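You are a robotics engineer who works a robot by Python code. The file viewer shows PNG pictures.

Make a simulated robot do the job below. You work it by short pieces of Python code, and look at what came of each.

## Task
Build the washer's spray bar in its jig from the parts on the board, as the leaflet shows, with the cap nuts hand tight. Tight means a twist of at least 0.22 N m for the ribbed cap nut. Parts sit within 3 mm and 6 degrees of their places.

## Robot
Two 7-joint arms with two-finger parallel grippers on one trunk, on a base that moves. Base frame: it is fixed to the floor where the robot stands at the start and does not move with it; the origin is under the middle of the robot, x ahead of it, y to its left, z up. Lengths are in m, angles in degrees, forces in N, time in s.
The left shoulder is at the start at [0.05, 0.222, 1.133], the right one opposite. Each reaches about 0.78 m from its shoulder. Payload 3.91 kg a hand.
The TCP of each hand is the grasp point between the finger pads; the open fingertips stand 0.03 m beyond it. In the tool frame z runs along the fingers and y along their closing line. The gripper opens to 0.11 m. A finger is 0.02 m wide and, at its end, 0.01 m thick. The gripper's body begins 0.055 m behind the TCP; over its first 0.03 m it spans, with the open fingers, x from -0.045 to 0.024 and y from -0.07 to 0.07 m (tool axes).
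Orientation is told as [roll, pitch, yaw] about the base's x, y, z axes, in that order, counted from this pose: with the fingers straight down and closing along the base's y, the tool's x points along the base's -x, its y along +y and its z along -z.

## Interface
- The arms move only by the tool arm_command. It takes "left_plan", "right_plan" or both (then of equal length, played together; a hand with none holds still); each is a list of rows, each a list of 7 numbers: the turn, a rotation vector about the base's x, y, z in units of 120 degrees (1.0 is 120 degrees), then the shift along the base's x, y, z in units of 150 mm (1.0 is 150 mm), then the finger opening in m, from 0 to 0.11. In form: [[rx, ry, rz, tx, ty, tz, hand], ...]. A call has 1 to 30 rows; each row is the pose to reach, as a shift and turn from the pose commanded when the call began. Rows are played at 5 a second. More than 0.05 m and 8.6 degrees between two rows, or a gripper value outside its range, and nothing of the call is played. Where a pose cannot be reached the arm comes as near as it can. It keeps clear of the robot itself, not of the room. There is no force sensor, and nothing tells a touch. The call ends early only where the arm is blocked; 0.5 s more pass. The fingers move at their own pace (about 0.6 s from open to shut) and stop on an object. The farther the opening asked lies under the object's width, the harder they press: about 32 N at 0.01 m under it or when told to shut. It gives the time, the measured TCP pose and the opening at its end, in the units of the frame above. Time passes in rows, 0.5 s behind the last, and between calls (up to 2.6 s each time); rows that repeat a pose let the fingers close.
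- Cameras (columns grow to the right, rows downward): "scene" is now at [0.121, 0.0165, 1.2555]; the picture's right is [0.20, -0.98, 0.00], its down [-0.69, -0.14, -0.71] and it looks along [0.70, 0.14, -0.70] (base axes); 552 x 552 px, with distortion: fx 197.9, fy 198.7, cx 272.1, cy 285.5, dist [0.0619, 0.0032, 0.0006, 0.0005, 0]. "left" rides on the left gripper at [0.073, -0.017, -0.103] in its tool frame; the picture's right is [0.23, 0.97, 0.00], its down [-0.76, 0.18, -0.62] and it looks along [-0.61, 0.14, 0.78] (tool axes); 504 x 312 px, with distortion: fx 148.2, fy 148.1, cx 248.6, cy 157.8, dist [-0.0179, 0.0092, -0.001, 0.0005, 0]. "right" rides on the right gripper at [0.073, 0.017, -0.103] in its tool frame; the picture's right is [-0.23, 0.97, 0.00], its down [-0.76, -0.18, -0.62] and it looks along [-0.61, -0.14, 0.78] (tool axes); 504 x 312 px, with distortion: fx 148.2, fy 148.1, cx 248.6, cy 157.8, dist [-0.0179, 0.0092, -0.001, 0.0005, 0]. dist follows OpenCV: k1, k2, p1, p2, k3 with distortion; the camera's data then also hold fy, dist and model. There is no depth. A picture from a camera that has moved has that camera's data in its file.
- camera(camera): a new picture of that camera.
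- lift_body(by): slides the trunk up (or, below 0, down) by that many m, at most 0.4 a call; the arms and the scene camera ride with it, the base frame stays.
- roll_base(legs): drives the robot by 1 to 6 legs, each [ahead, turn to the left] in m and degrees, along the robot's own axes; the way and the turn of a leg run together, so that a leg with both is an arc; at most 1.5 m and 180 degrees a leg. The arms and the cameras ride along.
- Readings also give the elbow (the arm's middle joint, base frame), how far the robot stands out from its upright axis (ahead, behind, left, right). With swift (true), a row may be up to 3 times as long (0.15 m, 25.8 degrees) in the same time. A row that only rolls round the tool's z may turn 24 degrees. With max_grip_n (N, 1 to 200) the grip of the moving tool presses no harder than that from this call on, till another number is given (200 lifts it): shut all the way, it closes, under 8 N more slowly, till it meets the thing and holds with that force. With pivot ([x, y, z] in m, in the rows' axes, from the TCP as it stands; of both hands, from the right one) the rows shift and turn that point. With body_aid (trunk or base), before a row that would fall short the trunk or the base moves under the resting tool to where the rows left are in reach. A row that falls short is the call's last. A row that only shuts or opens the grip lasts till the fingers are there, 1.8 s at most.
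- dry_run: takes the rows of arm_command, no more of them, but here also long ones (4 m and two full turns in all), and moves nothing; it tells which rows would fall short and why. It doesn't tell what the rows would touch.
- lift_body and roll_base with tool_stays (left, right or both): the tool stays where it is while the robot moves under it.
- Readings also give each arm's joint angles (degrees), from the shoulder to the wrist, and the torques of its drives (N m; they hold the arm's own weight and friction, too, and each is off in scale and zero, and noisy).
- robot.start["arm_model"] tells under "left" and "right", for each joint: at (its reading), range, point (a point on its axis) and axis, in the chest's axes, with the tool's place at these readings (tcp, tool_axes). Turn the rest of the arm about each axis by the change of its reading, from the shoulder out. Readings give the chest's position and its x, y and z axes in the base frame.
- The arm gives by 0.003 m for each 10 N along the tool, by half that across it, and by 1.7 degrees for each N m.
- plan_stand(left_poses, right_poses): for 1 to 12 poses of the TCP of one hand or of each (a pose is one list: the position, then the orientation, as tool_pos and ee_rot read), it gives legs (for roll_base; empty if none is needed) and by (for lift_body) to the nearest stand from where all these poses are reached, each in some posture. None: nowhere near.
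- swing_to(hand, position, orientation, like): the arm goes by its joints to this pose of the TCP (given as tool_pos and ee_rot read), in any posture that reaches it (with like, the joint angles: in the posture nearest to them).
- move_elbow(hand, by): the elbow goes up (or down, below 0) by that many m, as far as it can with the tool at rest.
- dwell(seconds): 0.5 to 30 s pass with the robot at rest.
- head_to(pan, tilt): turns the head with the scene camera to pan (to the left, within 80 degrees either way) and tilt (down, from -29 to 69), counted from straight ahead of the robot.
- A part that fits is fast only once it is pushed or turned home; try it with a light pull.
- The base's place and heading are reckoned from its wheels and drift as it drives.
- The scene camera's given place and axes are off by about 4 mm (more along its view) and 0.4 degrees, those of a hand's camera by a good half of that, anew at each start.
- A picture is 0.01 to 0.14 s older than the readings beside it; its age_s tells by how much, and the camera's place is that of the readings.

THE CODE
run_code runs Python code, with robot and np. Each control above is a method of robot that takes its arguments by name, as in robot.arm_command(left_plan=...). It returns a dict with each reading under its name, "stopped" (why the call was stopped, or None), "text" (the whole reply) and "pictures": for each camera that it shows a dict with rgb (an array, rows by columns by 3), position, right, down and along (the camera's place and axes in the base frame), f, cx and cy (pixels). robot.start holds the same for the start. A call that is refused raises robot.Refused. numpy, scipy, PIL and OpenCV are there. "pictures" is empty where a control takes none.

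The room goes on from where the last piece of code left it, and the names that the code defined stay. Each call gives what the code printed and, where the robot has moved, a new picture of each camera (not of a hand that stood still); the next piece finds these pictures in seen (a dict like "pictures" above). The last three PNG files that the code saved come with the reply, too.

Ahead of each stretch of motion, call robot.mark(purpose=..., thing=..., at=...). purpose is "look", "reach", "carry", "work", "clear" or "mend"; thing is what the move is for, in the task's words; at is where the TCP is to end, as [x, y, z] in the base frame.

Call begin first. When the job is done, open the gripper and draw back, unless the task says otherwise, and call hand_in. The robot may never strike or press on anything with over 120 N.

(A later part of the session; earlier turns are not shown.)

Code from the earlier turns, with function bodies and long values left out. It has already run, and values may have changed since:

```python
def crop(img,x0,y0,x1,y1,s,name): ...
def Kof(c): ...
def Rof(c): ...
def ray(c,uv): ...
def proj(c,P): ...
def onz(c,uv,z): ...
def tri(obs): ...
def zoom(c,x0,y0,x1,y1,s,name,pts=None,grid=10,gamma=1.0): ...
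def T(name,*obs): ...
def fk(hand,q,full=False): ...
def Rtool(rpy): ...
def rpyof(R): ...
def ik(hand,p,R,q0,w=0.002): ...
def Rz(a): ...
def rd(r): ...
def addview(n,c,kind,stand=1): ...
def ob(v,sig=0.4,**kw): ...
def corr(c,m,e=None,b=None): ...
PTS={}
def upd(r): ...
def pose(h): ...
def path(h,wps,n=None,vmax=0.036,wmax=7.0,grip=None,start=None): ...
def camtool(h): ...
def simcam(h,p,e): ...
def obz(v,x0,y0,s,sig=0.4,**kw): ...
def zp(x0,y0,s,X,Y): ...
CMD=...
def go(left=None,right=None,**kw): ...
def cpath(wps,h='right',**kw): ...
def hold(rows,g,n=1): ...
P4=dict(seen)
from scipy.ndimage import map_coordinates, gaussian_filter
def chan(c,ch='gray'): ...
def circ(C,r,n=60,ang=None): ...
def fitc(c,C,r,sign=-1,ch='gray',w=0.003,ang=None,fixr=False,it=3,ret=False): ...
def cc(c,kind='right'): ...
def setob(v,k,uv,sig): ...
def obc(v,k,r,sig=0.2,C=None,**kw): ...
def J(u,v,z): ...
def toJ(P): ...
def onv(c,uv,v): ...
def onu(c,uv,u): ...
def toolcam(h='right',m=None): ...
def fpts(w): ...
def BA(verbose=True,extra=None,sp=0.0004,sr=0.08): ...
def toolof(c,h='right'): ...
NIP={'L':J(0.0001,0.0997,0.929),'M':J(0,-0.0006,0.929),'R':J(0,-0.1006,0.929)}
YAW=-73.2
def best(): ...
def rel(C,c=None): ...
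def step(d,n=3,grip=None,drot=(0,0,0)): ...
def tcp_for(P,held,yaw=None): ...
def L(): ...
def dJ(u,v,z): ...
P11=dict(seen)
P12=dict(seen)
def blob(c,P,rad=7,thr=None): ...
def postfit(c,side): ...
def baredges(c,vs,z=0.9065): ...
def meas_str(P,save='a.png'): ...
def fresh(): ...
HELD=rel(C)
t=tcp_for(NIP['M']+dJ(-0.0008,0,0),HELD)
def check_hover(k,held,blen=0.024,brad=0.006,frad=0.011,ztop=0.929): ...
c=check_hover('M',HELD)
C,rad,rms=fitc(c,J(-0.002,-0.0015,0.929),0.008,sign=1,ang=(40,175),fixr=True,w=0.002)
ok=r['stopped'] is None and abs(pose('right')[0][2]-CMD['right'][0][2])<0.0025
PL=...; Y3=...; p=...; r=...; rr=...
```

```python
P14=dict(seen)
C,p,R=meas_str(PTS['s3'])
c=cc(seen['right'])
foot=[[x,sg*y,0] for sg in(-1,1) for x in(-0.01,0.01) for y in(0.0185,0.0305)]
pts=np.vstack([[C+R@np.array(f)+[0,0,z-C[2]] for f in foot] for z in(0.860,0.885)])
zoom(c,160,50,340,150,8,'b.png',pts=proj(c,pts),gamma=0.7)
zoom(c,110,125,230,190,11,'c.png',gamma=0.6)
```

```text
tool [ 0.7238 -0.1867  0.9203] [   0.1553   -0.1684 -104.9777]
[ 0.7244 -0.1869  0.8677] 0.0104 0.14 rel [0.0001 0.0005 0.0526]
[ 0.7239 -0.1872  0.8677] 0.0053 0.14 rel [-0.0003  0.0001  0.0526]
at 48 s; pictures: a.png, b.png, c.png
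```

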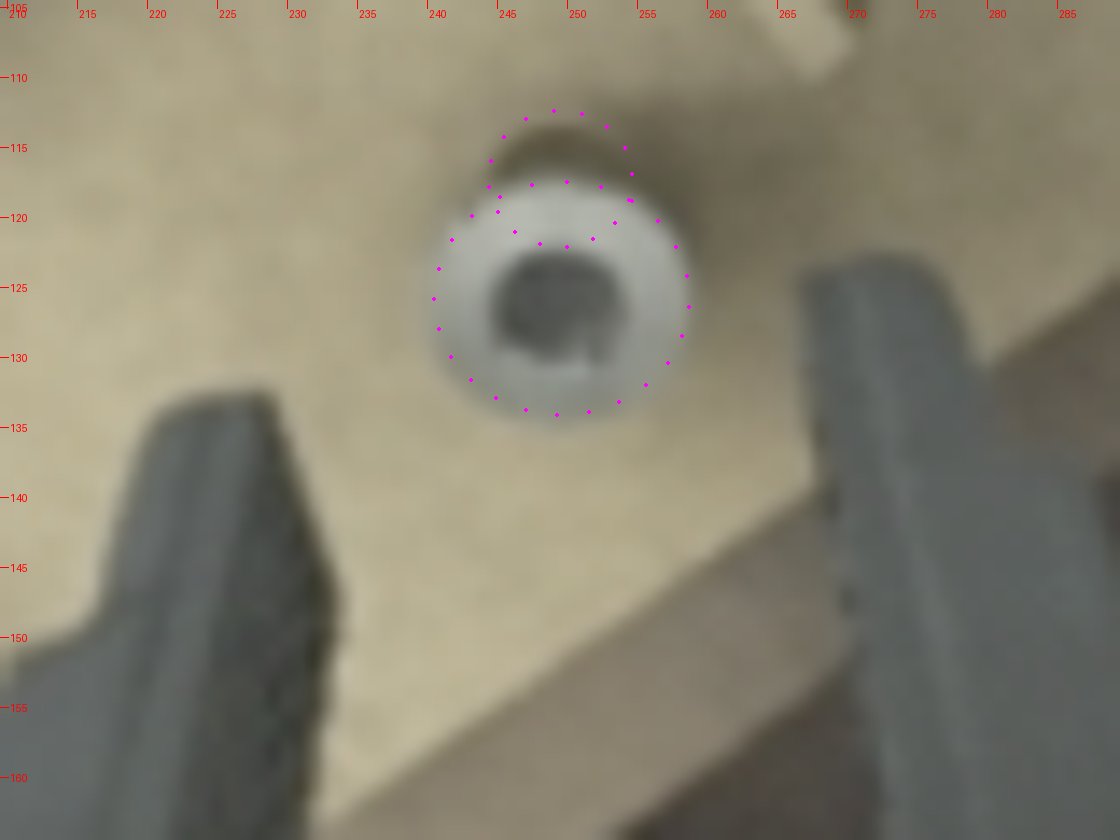

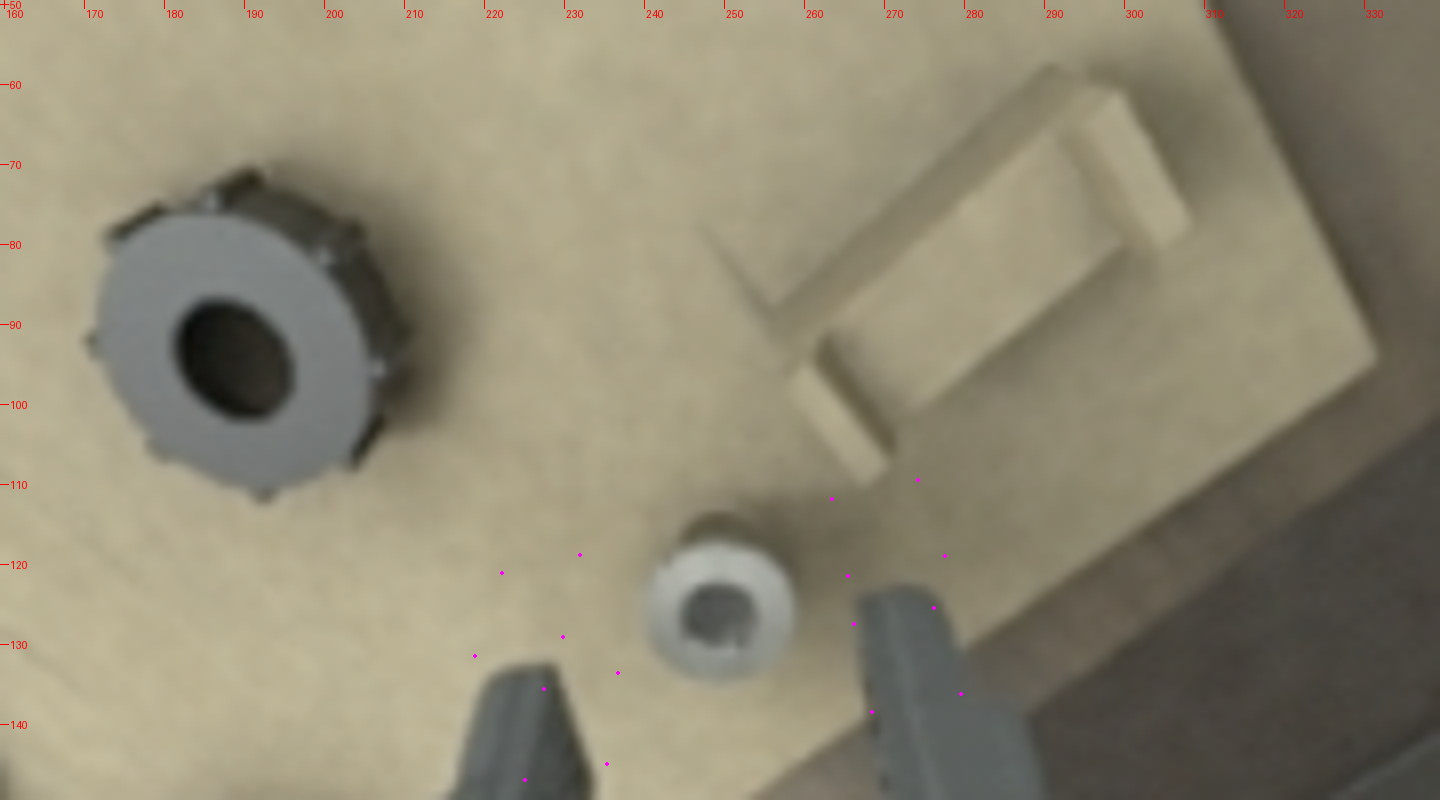

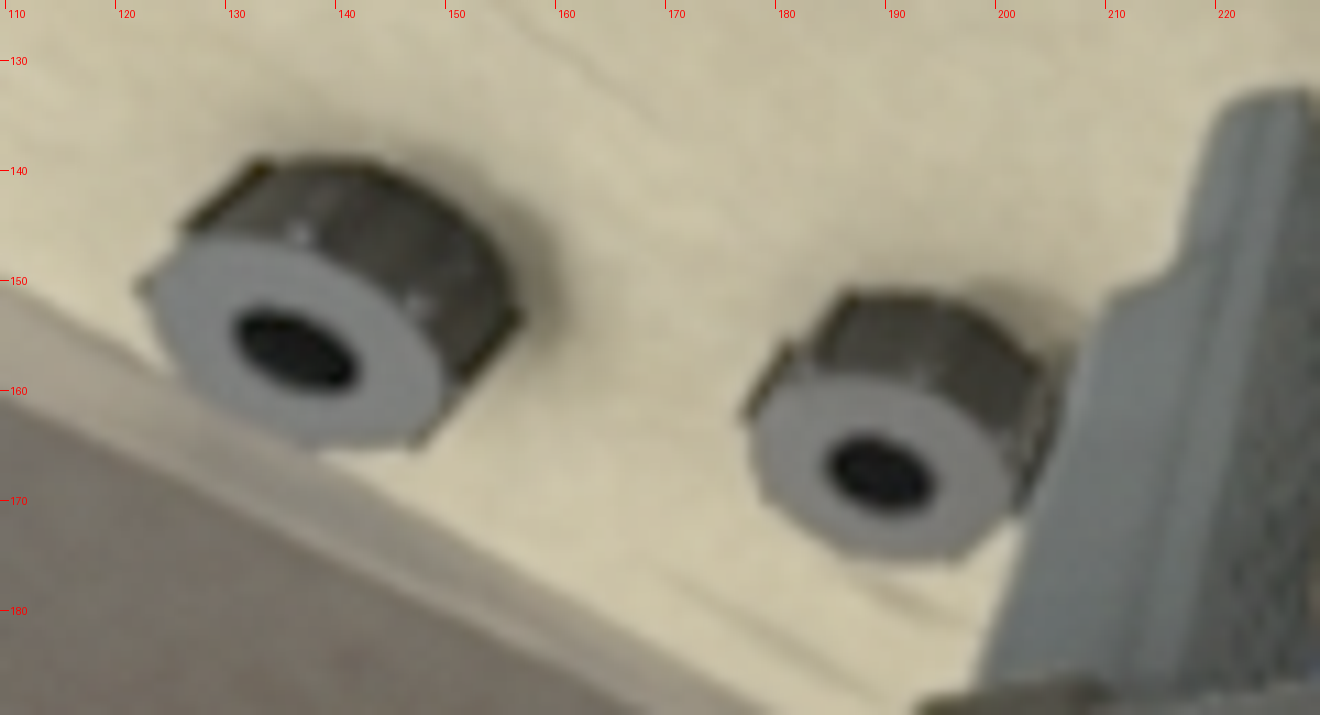

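```python
d=C-p; rr=hold(step([d[0],d[1],-0.028],n=4,grip=0.033),0.033,1); rr=hold(rr,0.0,1)
r=go(right=rr,max_grip_n=7)
fresh(); C,p,R=meas_str(np.r_[C[:2],0.8683]); HELD=rel(C); print(HELD)
```

```text
t 49.7 stopped None R [0.7251, -0.1834, 0.8927] [0.3, 0.0, -104.9] 0.0206 q [84.7, 74.4, -94.0, 79.4, -89.9, 80.6, -44.2] tau [9.02, 1.67, 5.59, -0.43, 0.07, -0.02, 0.11]
  cmd [ 0.7247 -0.1858  0.893 ] [   0.    0. -105.] meas-cmd mm [ 0.4  2.4 -0.3]
tool [ 0.7259 -0.1849  0.8926] [   0.2268   -0.0091 -104.9258]
[ 0.7256 -0.1843  0.8683] 0.0102 0.1 rel [ 0.0005 -0.0005  0.0243]
[ 0.7258 -0.1849  0.8683] 0.0048 0.09 rel [ 0.     -0.0001  0.0243]
[ 0.0003 -0.0003  0.0243]
at 50 s; pictures: scene, right, a.png
```

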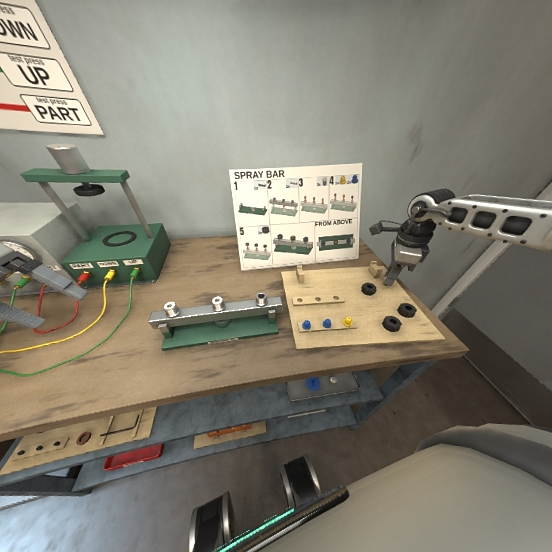

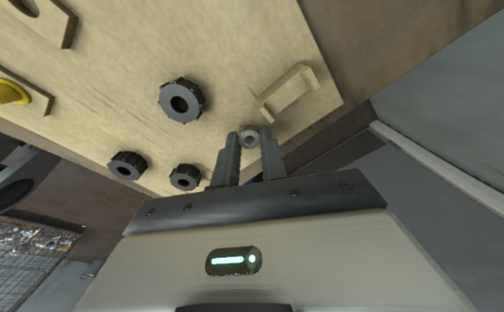

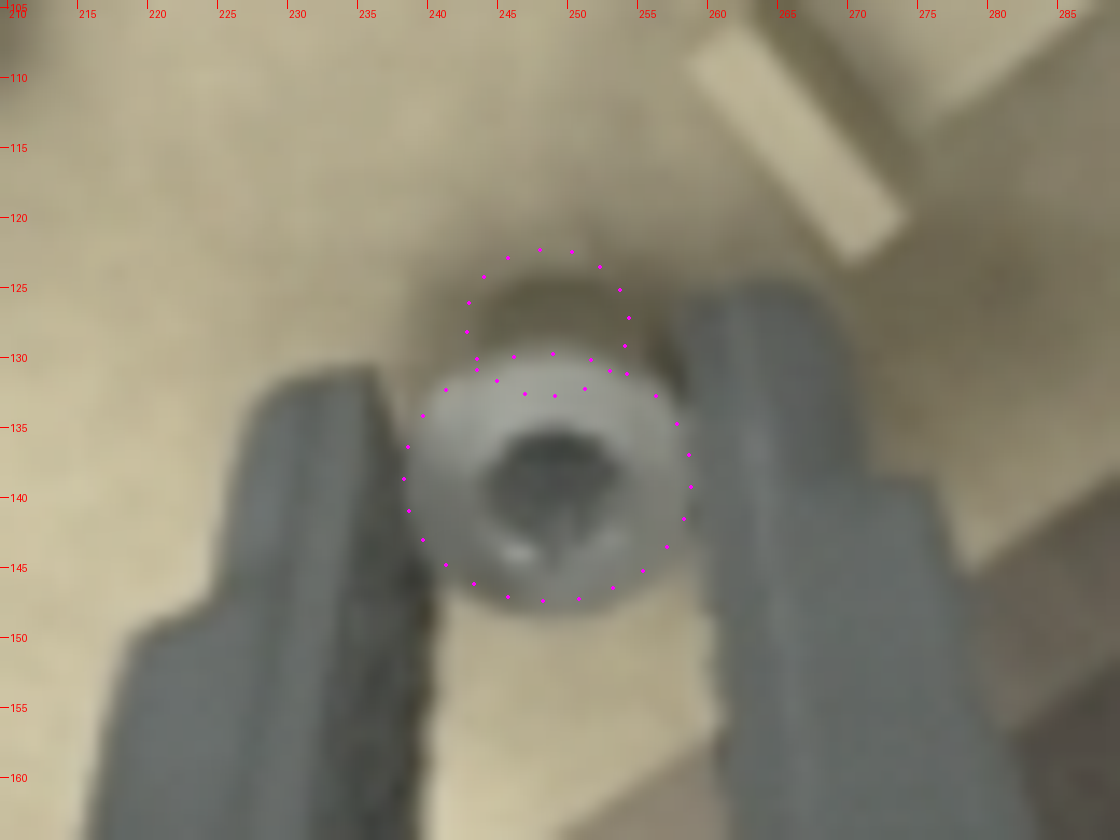

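```python
P15=dict(seen)
HELD=np.array([0.0,-0.0002,0.0243])
t=tcp_for(NIP['R']+dJ(-0.0012,0,0),HELD); print(t)
robot.mark(purpose='carry',thing='strainer',at=[t[0],t[1],0.9645])
p=CMD['right'][0]
rr=cpath([(p+[0,0,0.045],[0,0,Y3]),([0.68,-0.08,0.995],[0,0,-94]),([t[0]+0.012,t[1]-0.022,1.01],[0,0,-74]),([t[0],t[1],0.985],[0,0,YAW])],vmax=0.035)
r=go(right=rr)
c=check_hover('R',HELD); print(baredges(c,[-0.03,-0.045,-0.06,-0.07]).tolist())
C,rad,rms=fitc(c,NIP['M']+[0,0,0.003],0.011,ch='gray',w=0.003); print(toJ(C),rad,rms)
C,rad,rms=fitc(c,J(-0.0015,-0.101,0.929),0.008,sign=1,ang=(40,175),fixr=True,w=0.002); print(toJ(C),rad,rms)
```

```text
[0.546  0.1649 0.9533]
t 53.8 stopped None R [0.5468, 0.1671, 0.9846] [0.1, 0.3, -73.2] 0.0206 q [96.5, 33.4, -90.8, 103.0, -84.2, 91.1, -11.1] tau [12.58, 0.91, 5.45, -0.38, 0.01, -0.1, 0.14]
  cmd [0.546  0.1649 0.985 ] [  0.    0.  -73.2] meas-cmd mm [ 0.8  2.2 -0.4]
tool [0.5456 0.1671 0.9848] [  0.2762   0.2765 -73.4116]
flange [-0.0009 -0.0983  0.9605] bottom [-0.0007 -0.0981  0.9365] nip [-0.     -0.1006  0.929 ]
[[-30.0, -1.13, 25.99], [-45.0, -1.14, 25.97], [-60.0, -1.11, 26.04], [-70.0, -1.2, 26.15]]
[-0.0014  0.      0.932 ] 0.011093544670541031 0.1292458425286992
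[-0.0016 -0.0997  0.929 ] 0.008 0.04763930062817528
at 54 s; pictures: scene, right, a.png, b.png
```

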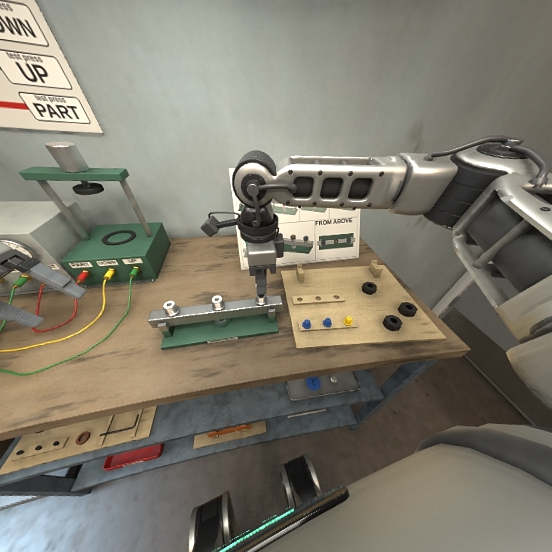

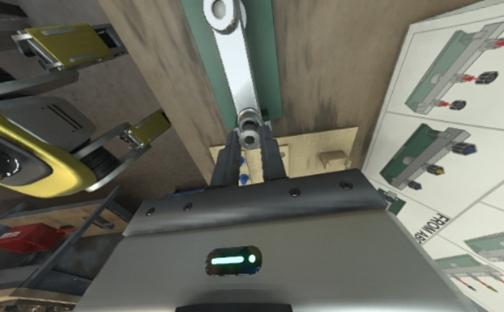

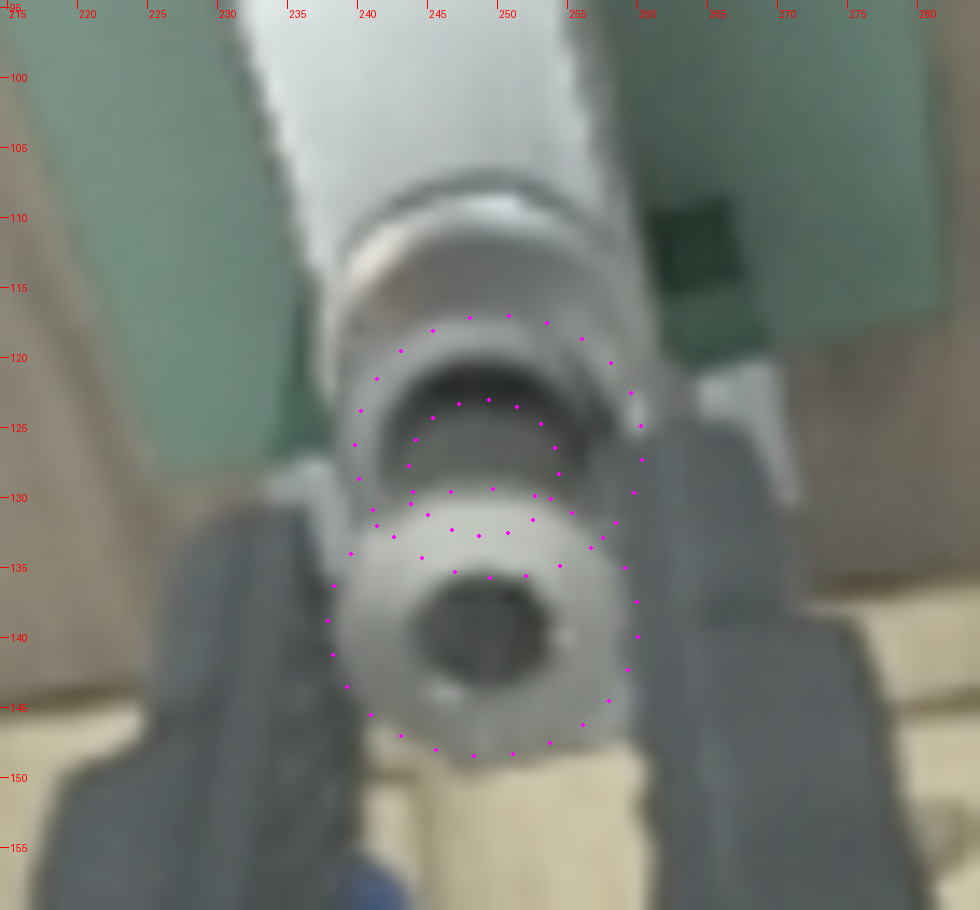

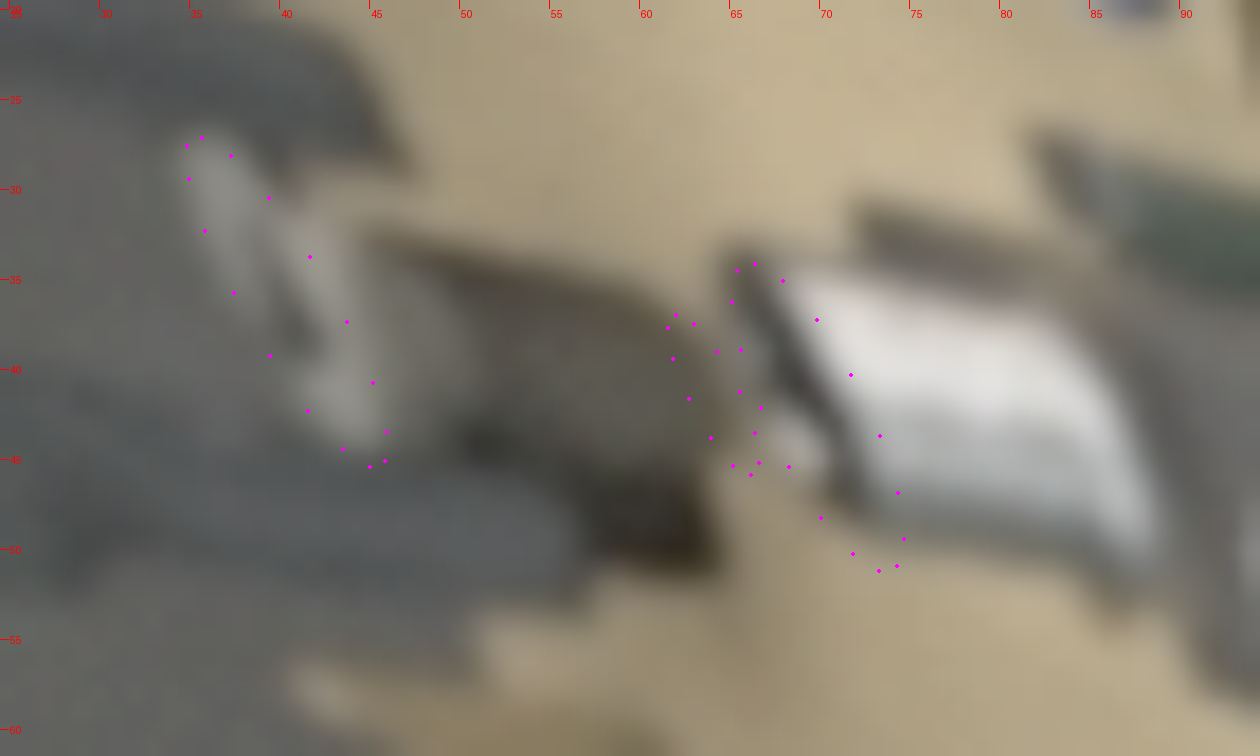

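```python
p=CMD['right'][0]
rr=cpath([(p+dJ(-0.0005,-0.0014,-0.005),[0,0,YAW]),(p+dJ(-0.0005,-0.0014,-0.0195),[0,0,YAW])],n=5)
r=go(right=rr)
ok=r['stopped'] is None and abs(pose('right')[0][2]-CMD['right'][0][2])<0.0025
PL=L(); zoom(PL,35,15,105,65,16,'a.png',gamma=0.7,grid=5)
if ok:
    p=CMD['right'][0]
    robot.mark(purpose='clear',thing='strainer',at=[p[0],p[1],0.99])
    r=go(right=[[0,0,0,0,0,0,0.036]])
    PL=L(); zoom(PL,35,15,105,65,16,'b.png',gamma=0.7,grid=5)
# nozzle geometry from the earlier pictures
c=cc(P4['right']); t=PTS['b2']
pts=np.vstack([circ(t,0.006,16),circ(t-[0,0,0.015],0.0075,16),circ(t-[0,0,0.015],0.011,24),circ(t-[0,0,0.018],0.011,24)])
zoom(c,15,60,75,105,22,'c.png',pts=proj(c,pts),grid=5,gamma=0.7)
```

```text
t 55.1 stopped None R [0.5466, 0.1637, 0.9664] [0.2, -0.1, -73.5] 0.0206 q [94.6, 33.7, -92.1, 103.7, -86.4, 89.6, -10.7] tau [11.72, 0.46, 5.61, -0.68, 0.15, 0.08, 0.1]
  cmd [0.5459 0.1634 0.9655] [  0.    0.  -73.2] meas-cmd mm [0.7 0.3 0.9]
t 55.7 stopped None R [0.5465, 0.1637, 0.9663] [0.2, -0.1, -73.5] 0.0359 q [94.6, 33.7, -92.1, 103.7, -86.4, 89.6, -10.7] tau [12.11, 0.65, 5.81, -0.7, 0.11, 0.04, 0.11]
  cmd [0.5459 0.1634 0.9655] [  0.    0.  -73.2] meas-cmd mm [0.6 0.3 0.8]
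at 56 s; pictures: scene, right, a.png, b.png, c.png
```

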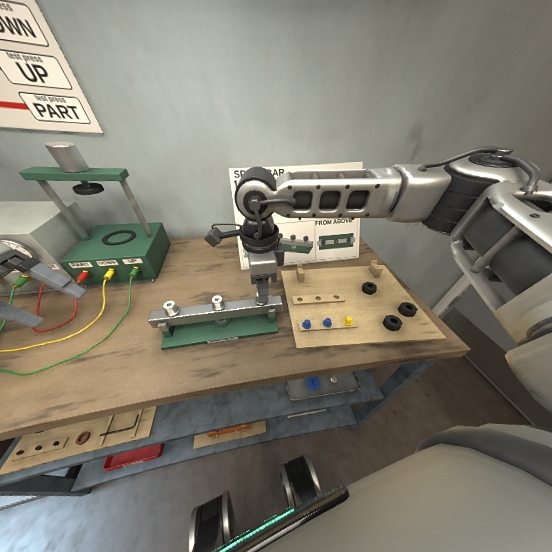

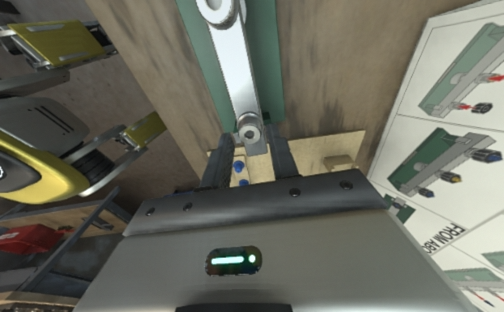

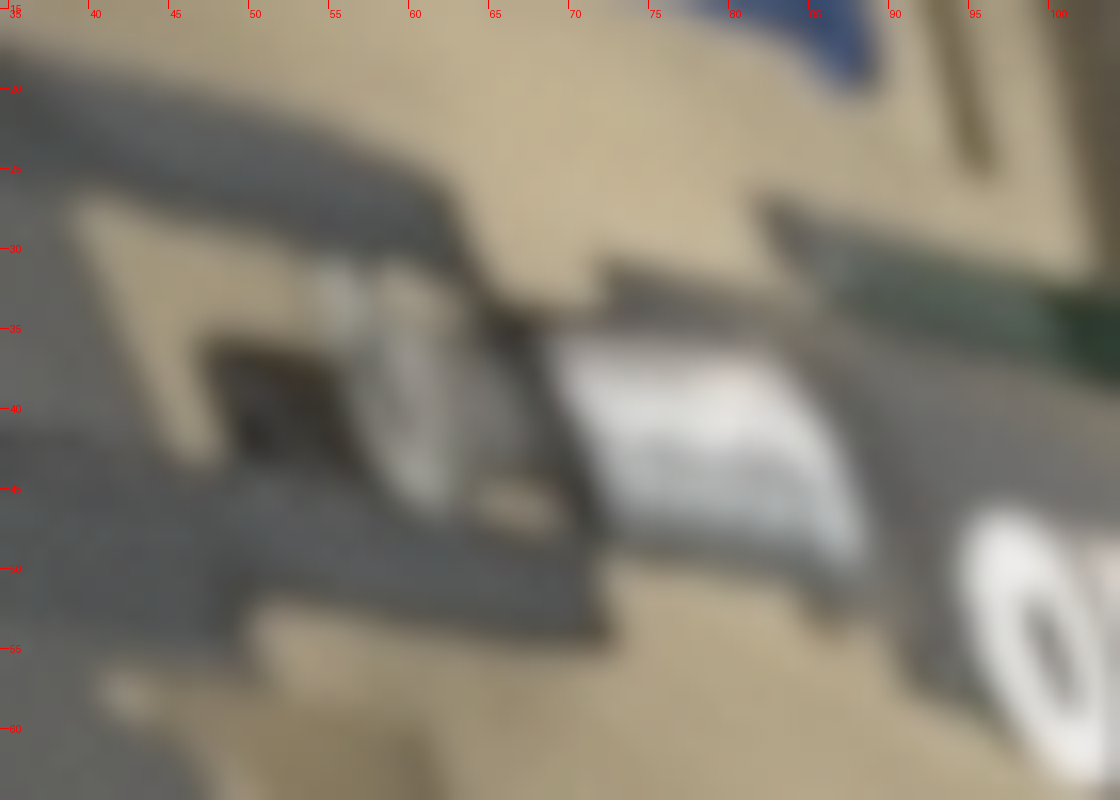

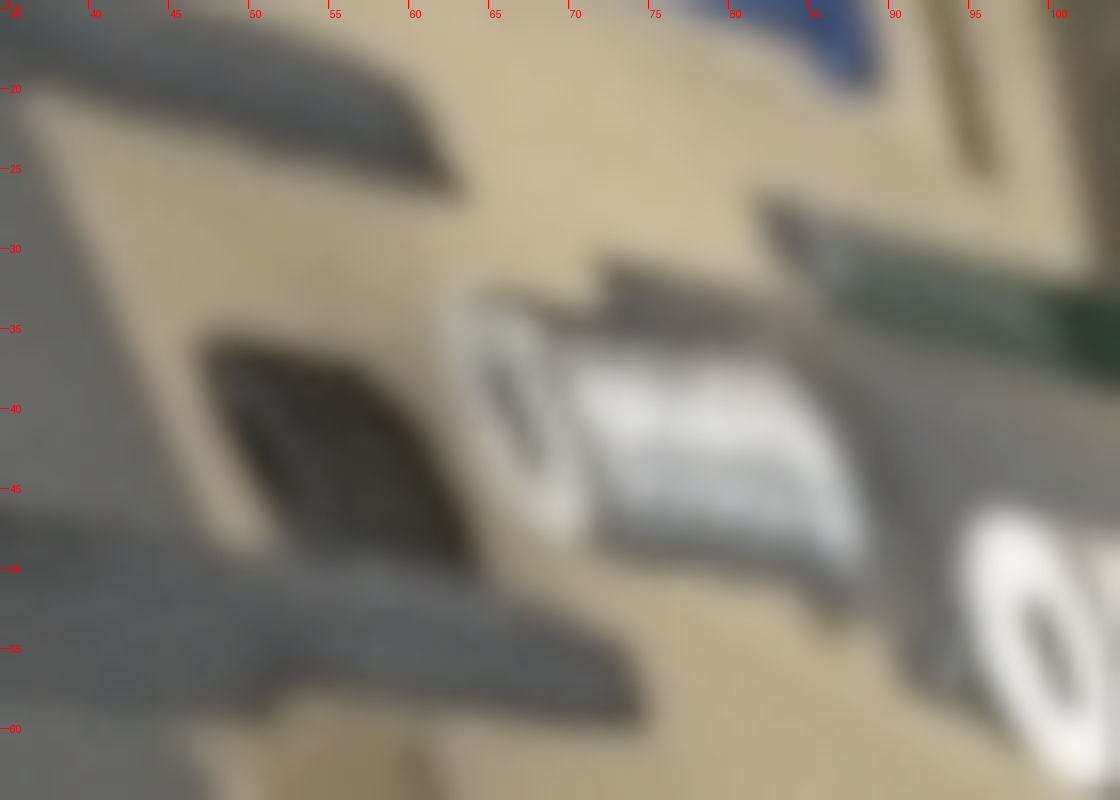

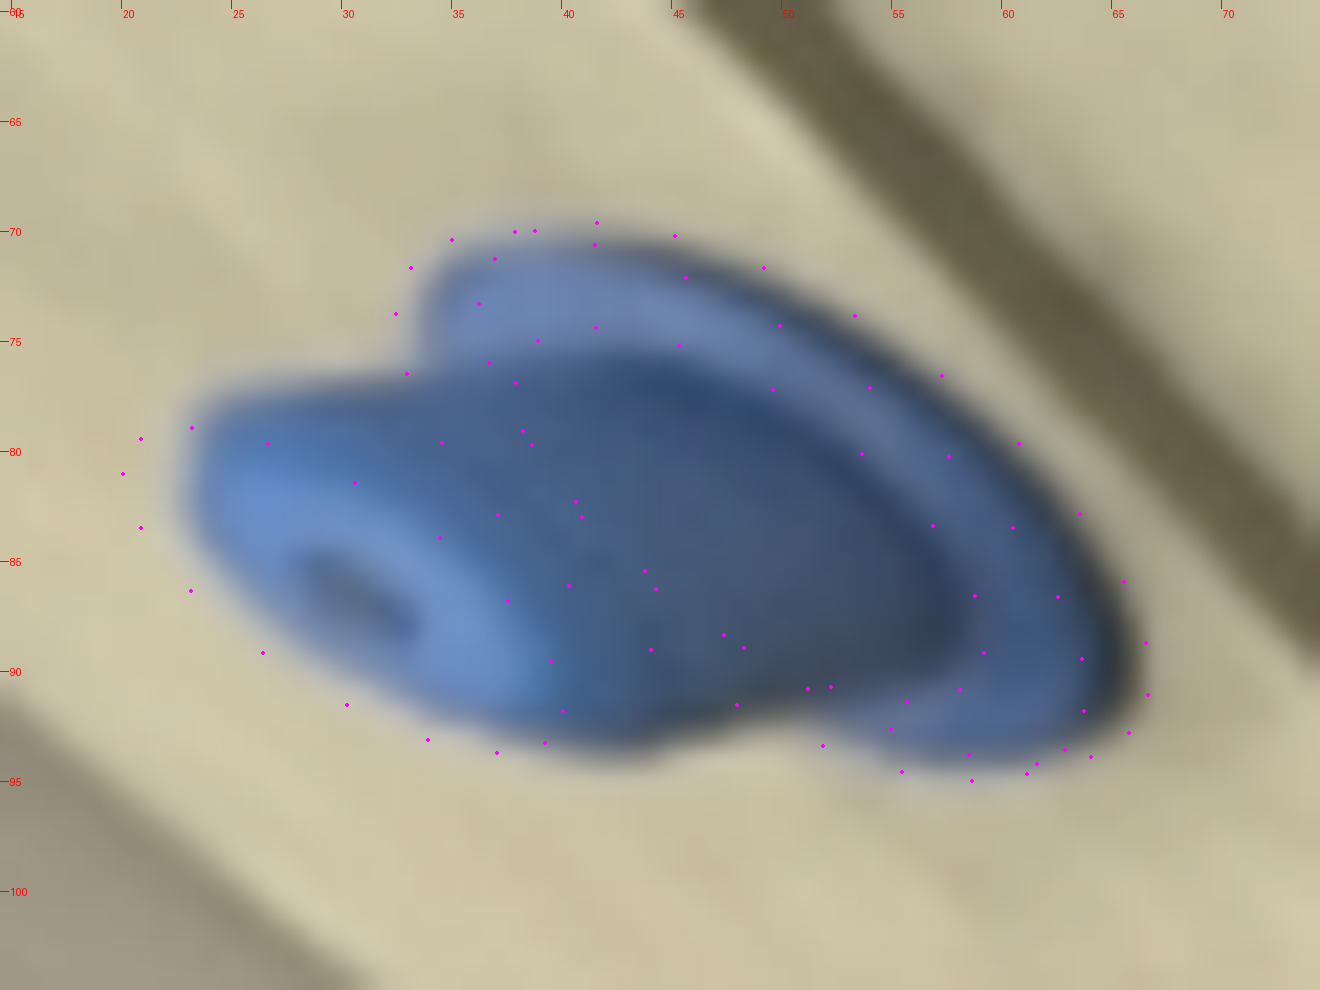

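```python
P16=dict(seen); P16['left']=PL
for nm,PP,w,box in (('a.png',P12,0.036,(100,40,160,105)),('b.png',P11,0.0212,(115,45,175,105))):
    p,R=toolof(PP['right']); cl=cc(PP['left'],'left')
    pts=[p+R@np.array([x,s_*(w/2+t_),z]) for s_ in(-1,1) for x in(-0.01,0.01) for t_ in (0,0.008) for z in(0.03,)]
    zoom(cl,*box,16,nm,pts=proj(cl,pts),grid=5,gamma=0.6)
```

```text
at 56 s; pictures: a.png, b.png
```

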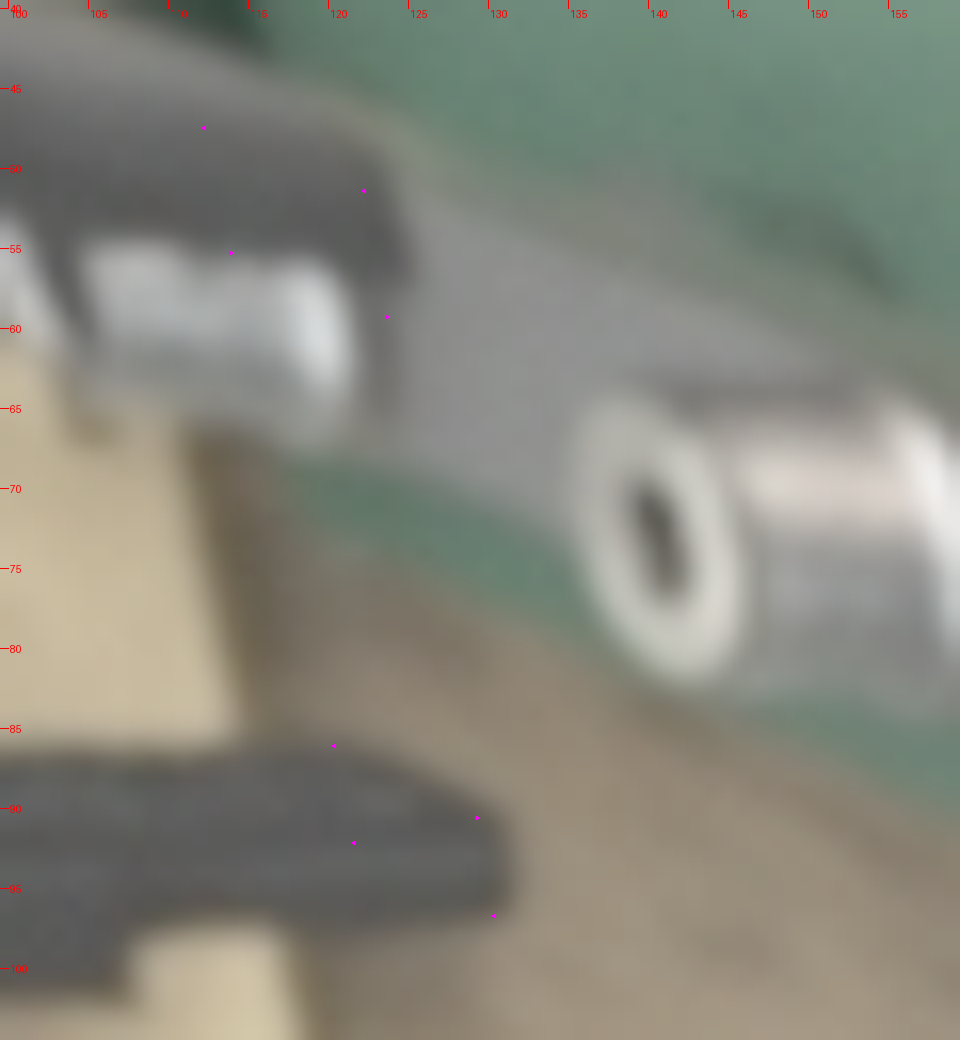

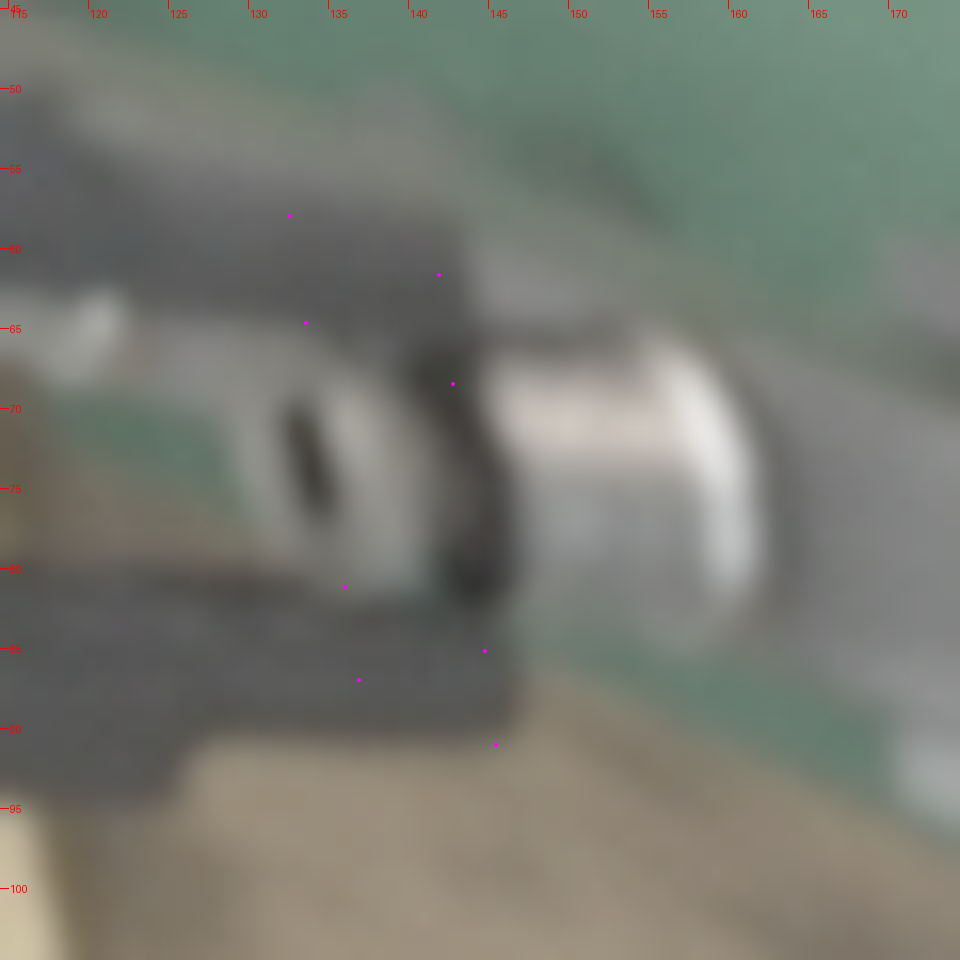

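```python
s=PTS['b1']; p=CMD['right'][0]
robot.mark(purpose='reach',thing='blue nozzle',at=[s[0],s[1],0.889])
rr=cpath([(p+[0,0,0.018],[0,0,YAW]),([0.538,0.085,0.975],[0,0,YAW]),([s[0],s[1],0.935],[0,0,YAW]),([s[0],s[1],0.909],[0,0,YAW])],grip=0.032,vmax=0.03)
r=go(right=rr)
def meas_noz(P,ch='br',save='a.png'):
    c=cc(fresh()); p,R=toolof(seen['right']); print('tool',p,rpyof(R))
    P=np.array(P)
    # tip hole: darkest spot near the predicted tip
    g=gaussian_filter(chan(c),0.5); uv=proj(c,P)[0]
    us,vs=np.meshgrid(np.arange(-3,3.01,0.1)+uv[0],np.arange(-3,3.01,0.1)+uv[1])
    from scipy.ndimage import gaussian_laplace
    lap=gaussian_laplace(chan(c),1.0); val=map_coordinates(lap,[vs,us],order=3); i=np.unravel_index(val.argmax(),val.shape)
    T_=onz(c,(us[i],vs[i]),P[2]); print('tip',T_,'rel',rel(T_))
    Cf,rad,rms=fitc(c,T_-[0,0,0.0175],0.0105,ch=ch,w=0.003,ang=(rpyof(R)[2]+180-95,rpyof(R)[2]+180+95),fixr=True); print('flange',Cf,rad,rms,'rel',rel(Cf))
    zoom(c,215,105,285,160,16,save,pts=proj(c,np.vstack([[T_],circ(T_-[0,0,0.002],0.0068,16),circ(Cf,rad,24)])),grid=5,gamma=0.7)
    return T_,Cf,p,R
T_,Cf,p,R=meas_noz(PTS['b1'])
```

```text
t 57.9 stopped None R [0.5344, 0.0517, 0.9079] [0.2, -0.1, -73.5] 0.0328 q [87.1, 55.8, -95.8, 122.0, -96.0, 83.9, -14.0] tau [9.49, 1.24, 5.33, 0.21, 0.08, -0.06, 0.11]
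  cmd [0.5329 0.0516 0.909 ] [  0.    0.  -73.2] meas-cmd mm [ 1.5  0.1 -1.1]
tool [0.534  0.0511 0.9074] [  0.2418  -0.0525 -73.3714]
tip [0.5332 0.0499 0.8691] rel [-0.0009 -0.0014  0.0383]
flange [0.5331 0.0497 0.8516] 0.0105 0.03947319335772994 rel [-0.001  -0.0016  0.0558]
at 58 s; pictures: scene, right, a.png
```

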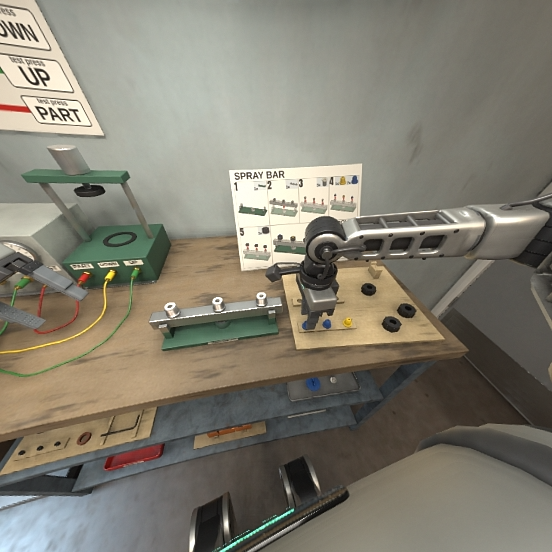

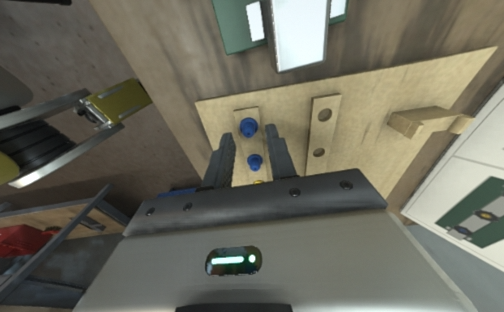

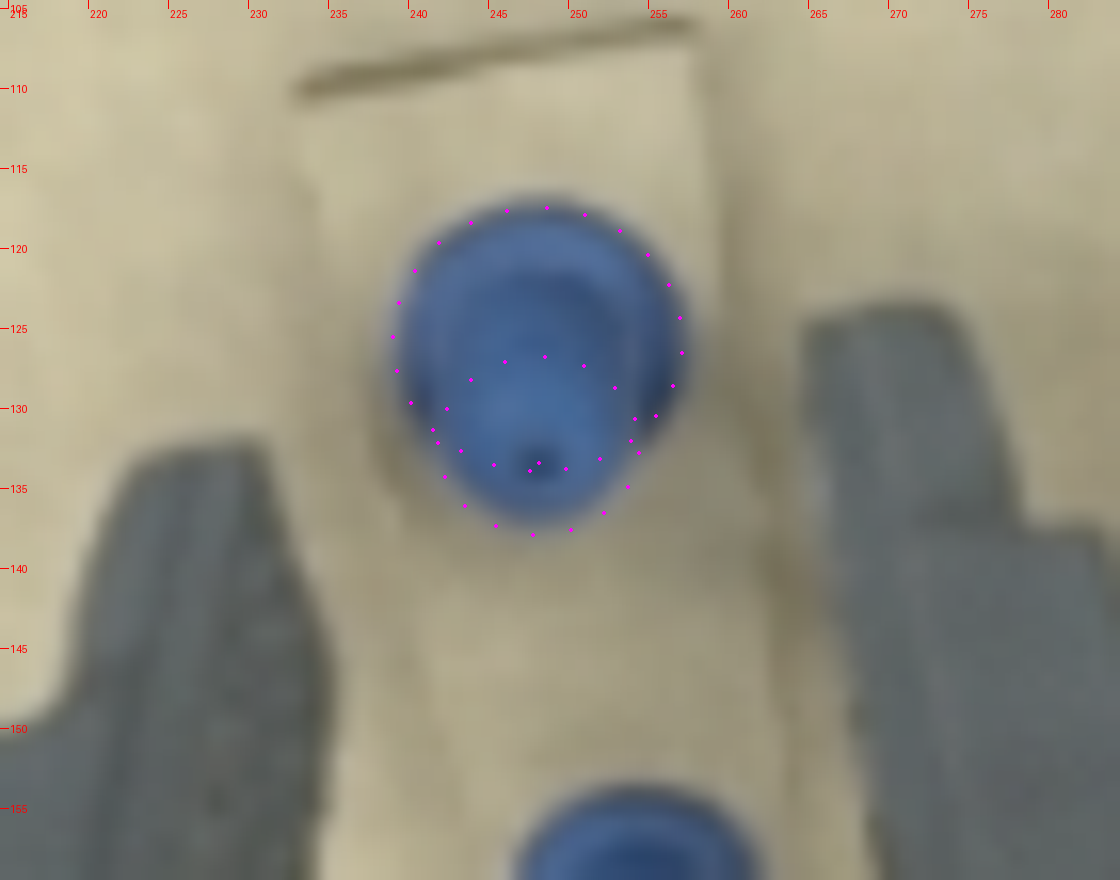

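```python
d=(T_+Cf)/2-p; rr=hold(step([d[0],d[1],0.8895-p[2]],n=3,grip=0.027),0.027,1); rr=hold(rr,0.0,1)
r=go(right=rr,max_grip_n=7)
T_,Cf,p,R=meas_noz(T_)
```

```text
t 60.3 stopped None R [0.5333, 0.0511, 0.8906] [0.1, -0.1, -73.5] 0.0136 q [85.0, 55.6, -96.9, 121.7, -98.4, 82.2, -13.9] tau [9.66, 1.02, 5.29, 0.42, 0.1, -0.03, 0.13]
  cmd [0.532  0.0502 0.8911] [  0.    0.  -73.2] meas-cmd mm [ 1.3  0.9 -0.5]
tool [0.5319 0.0513 0.8905] [  0.0432  -0.1179 -73.3126]
tip [0.5358 0.0533 0.8691] rel [0.0008 0.0043 0.0214]
flange [0.5317 0.0507 0.8516] 0.0105 0.062180143607211885 rel [-0.0005 -0.0004  0.0389]
at 60 s; pictures: scene, right, a.png
```

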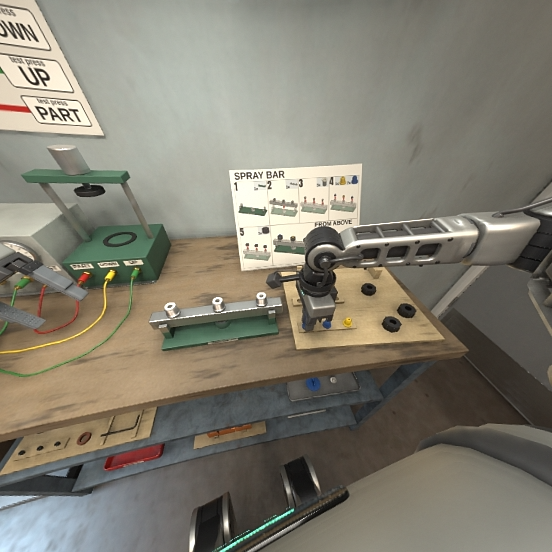

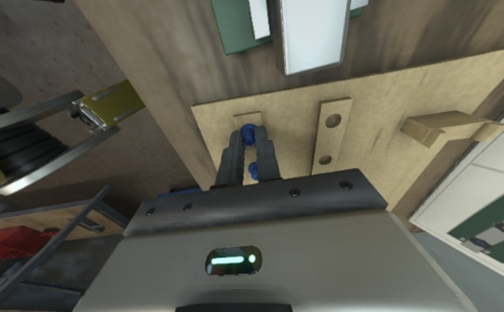

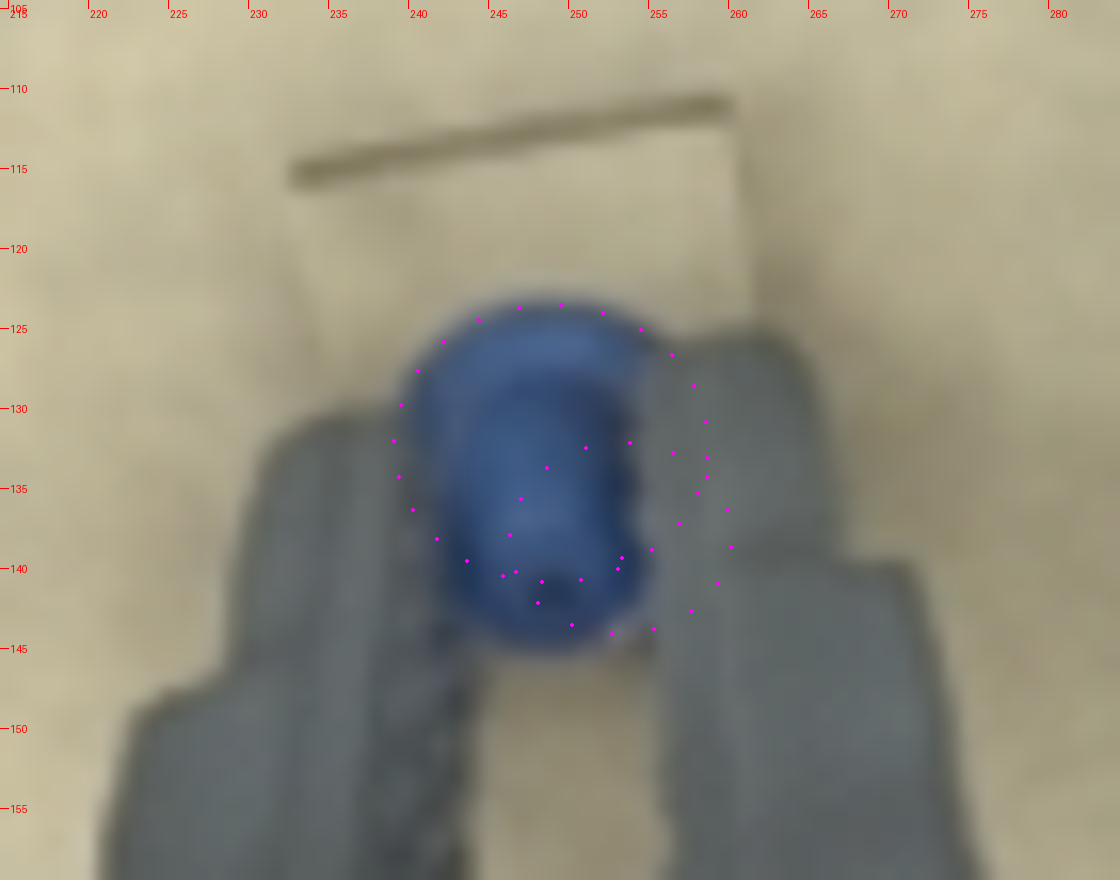

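```python
HELD=np.array([-0.0005,-0.0002,0.0365])  # top of the flange
t=tcp_for(NIP['L']+dJ(-0.0015,0,0),HELD); print(t)
robot.mark(purpose='carry',thing='blue nozzle',at=[t[0],t[1],0.9715])
p=CMD['right'][0]
rr=cpath([(p+[0,0,0.04],[0,0,YAW]),([0.527,0.085,0.995],[0,0,YAW]),([t[0]+0.006,t[1]-0.03,1.01],[0,0,YAW]),([t[0],t[1],0.986],[0,0,YAW])],vmax=0.034)
r=go(right=rr)
c=check_hover('L',HELD,blen=0.008,brad=0.004,frad=0.0105,ztop=0.932); print(postfit(c,1).round(2).tolist(),baredges(c,[0.14,0.125]).tolist())
```

```text
[0.4878 0.3571 0.9655]
t 64.0 stopped None R [0.4875, 0.3584, 0.9844] [0.1, -0.2, -73.5] 0.0136 q [95.9, -6.1, -91.3, 64.1, -84.0, 91.0, -10.5] tau [13.67, 1.74, 4.86, -0.67, 0.02, -0.05, 0.16]
  cmd [0.4878 0.3571 0.986 ] [  0.    0.  -73.2] meas-cmd mm [-0.3  1.3 -1.6]
tool [0.4879 0.3585 0.9842] [  0.0328  -0.1682 -73.4577]
flange [-0.0008  0.1009  0.9477] bottom [-0.0008  0.1009  0.9397] nip [0.0001 0.0997 0.932 ]
[[-0.72, 0.43, 7.48, 16.09], [-0.58, 0.14, 7.86, 16.14]] [[140.0, -1.09, 26.23], [125.0, -1.13, 26.12]]
at 64 s; pictures: scene, right, a.png, b.png
```

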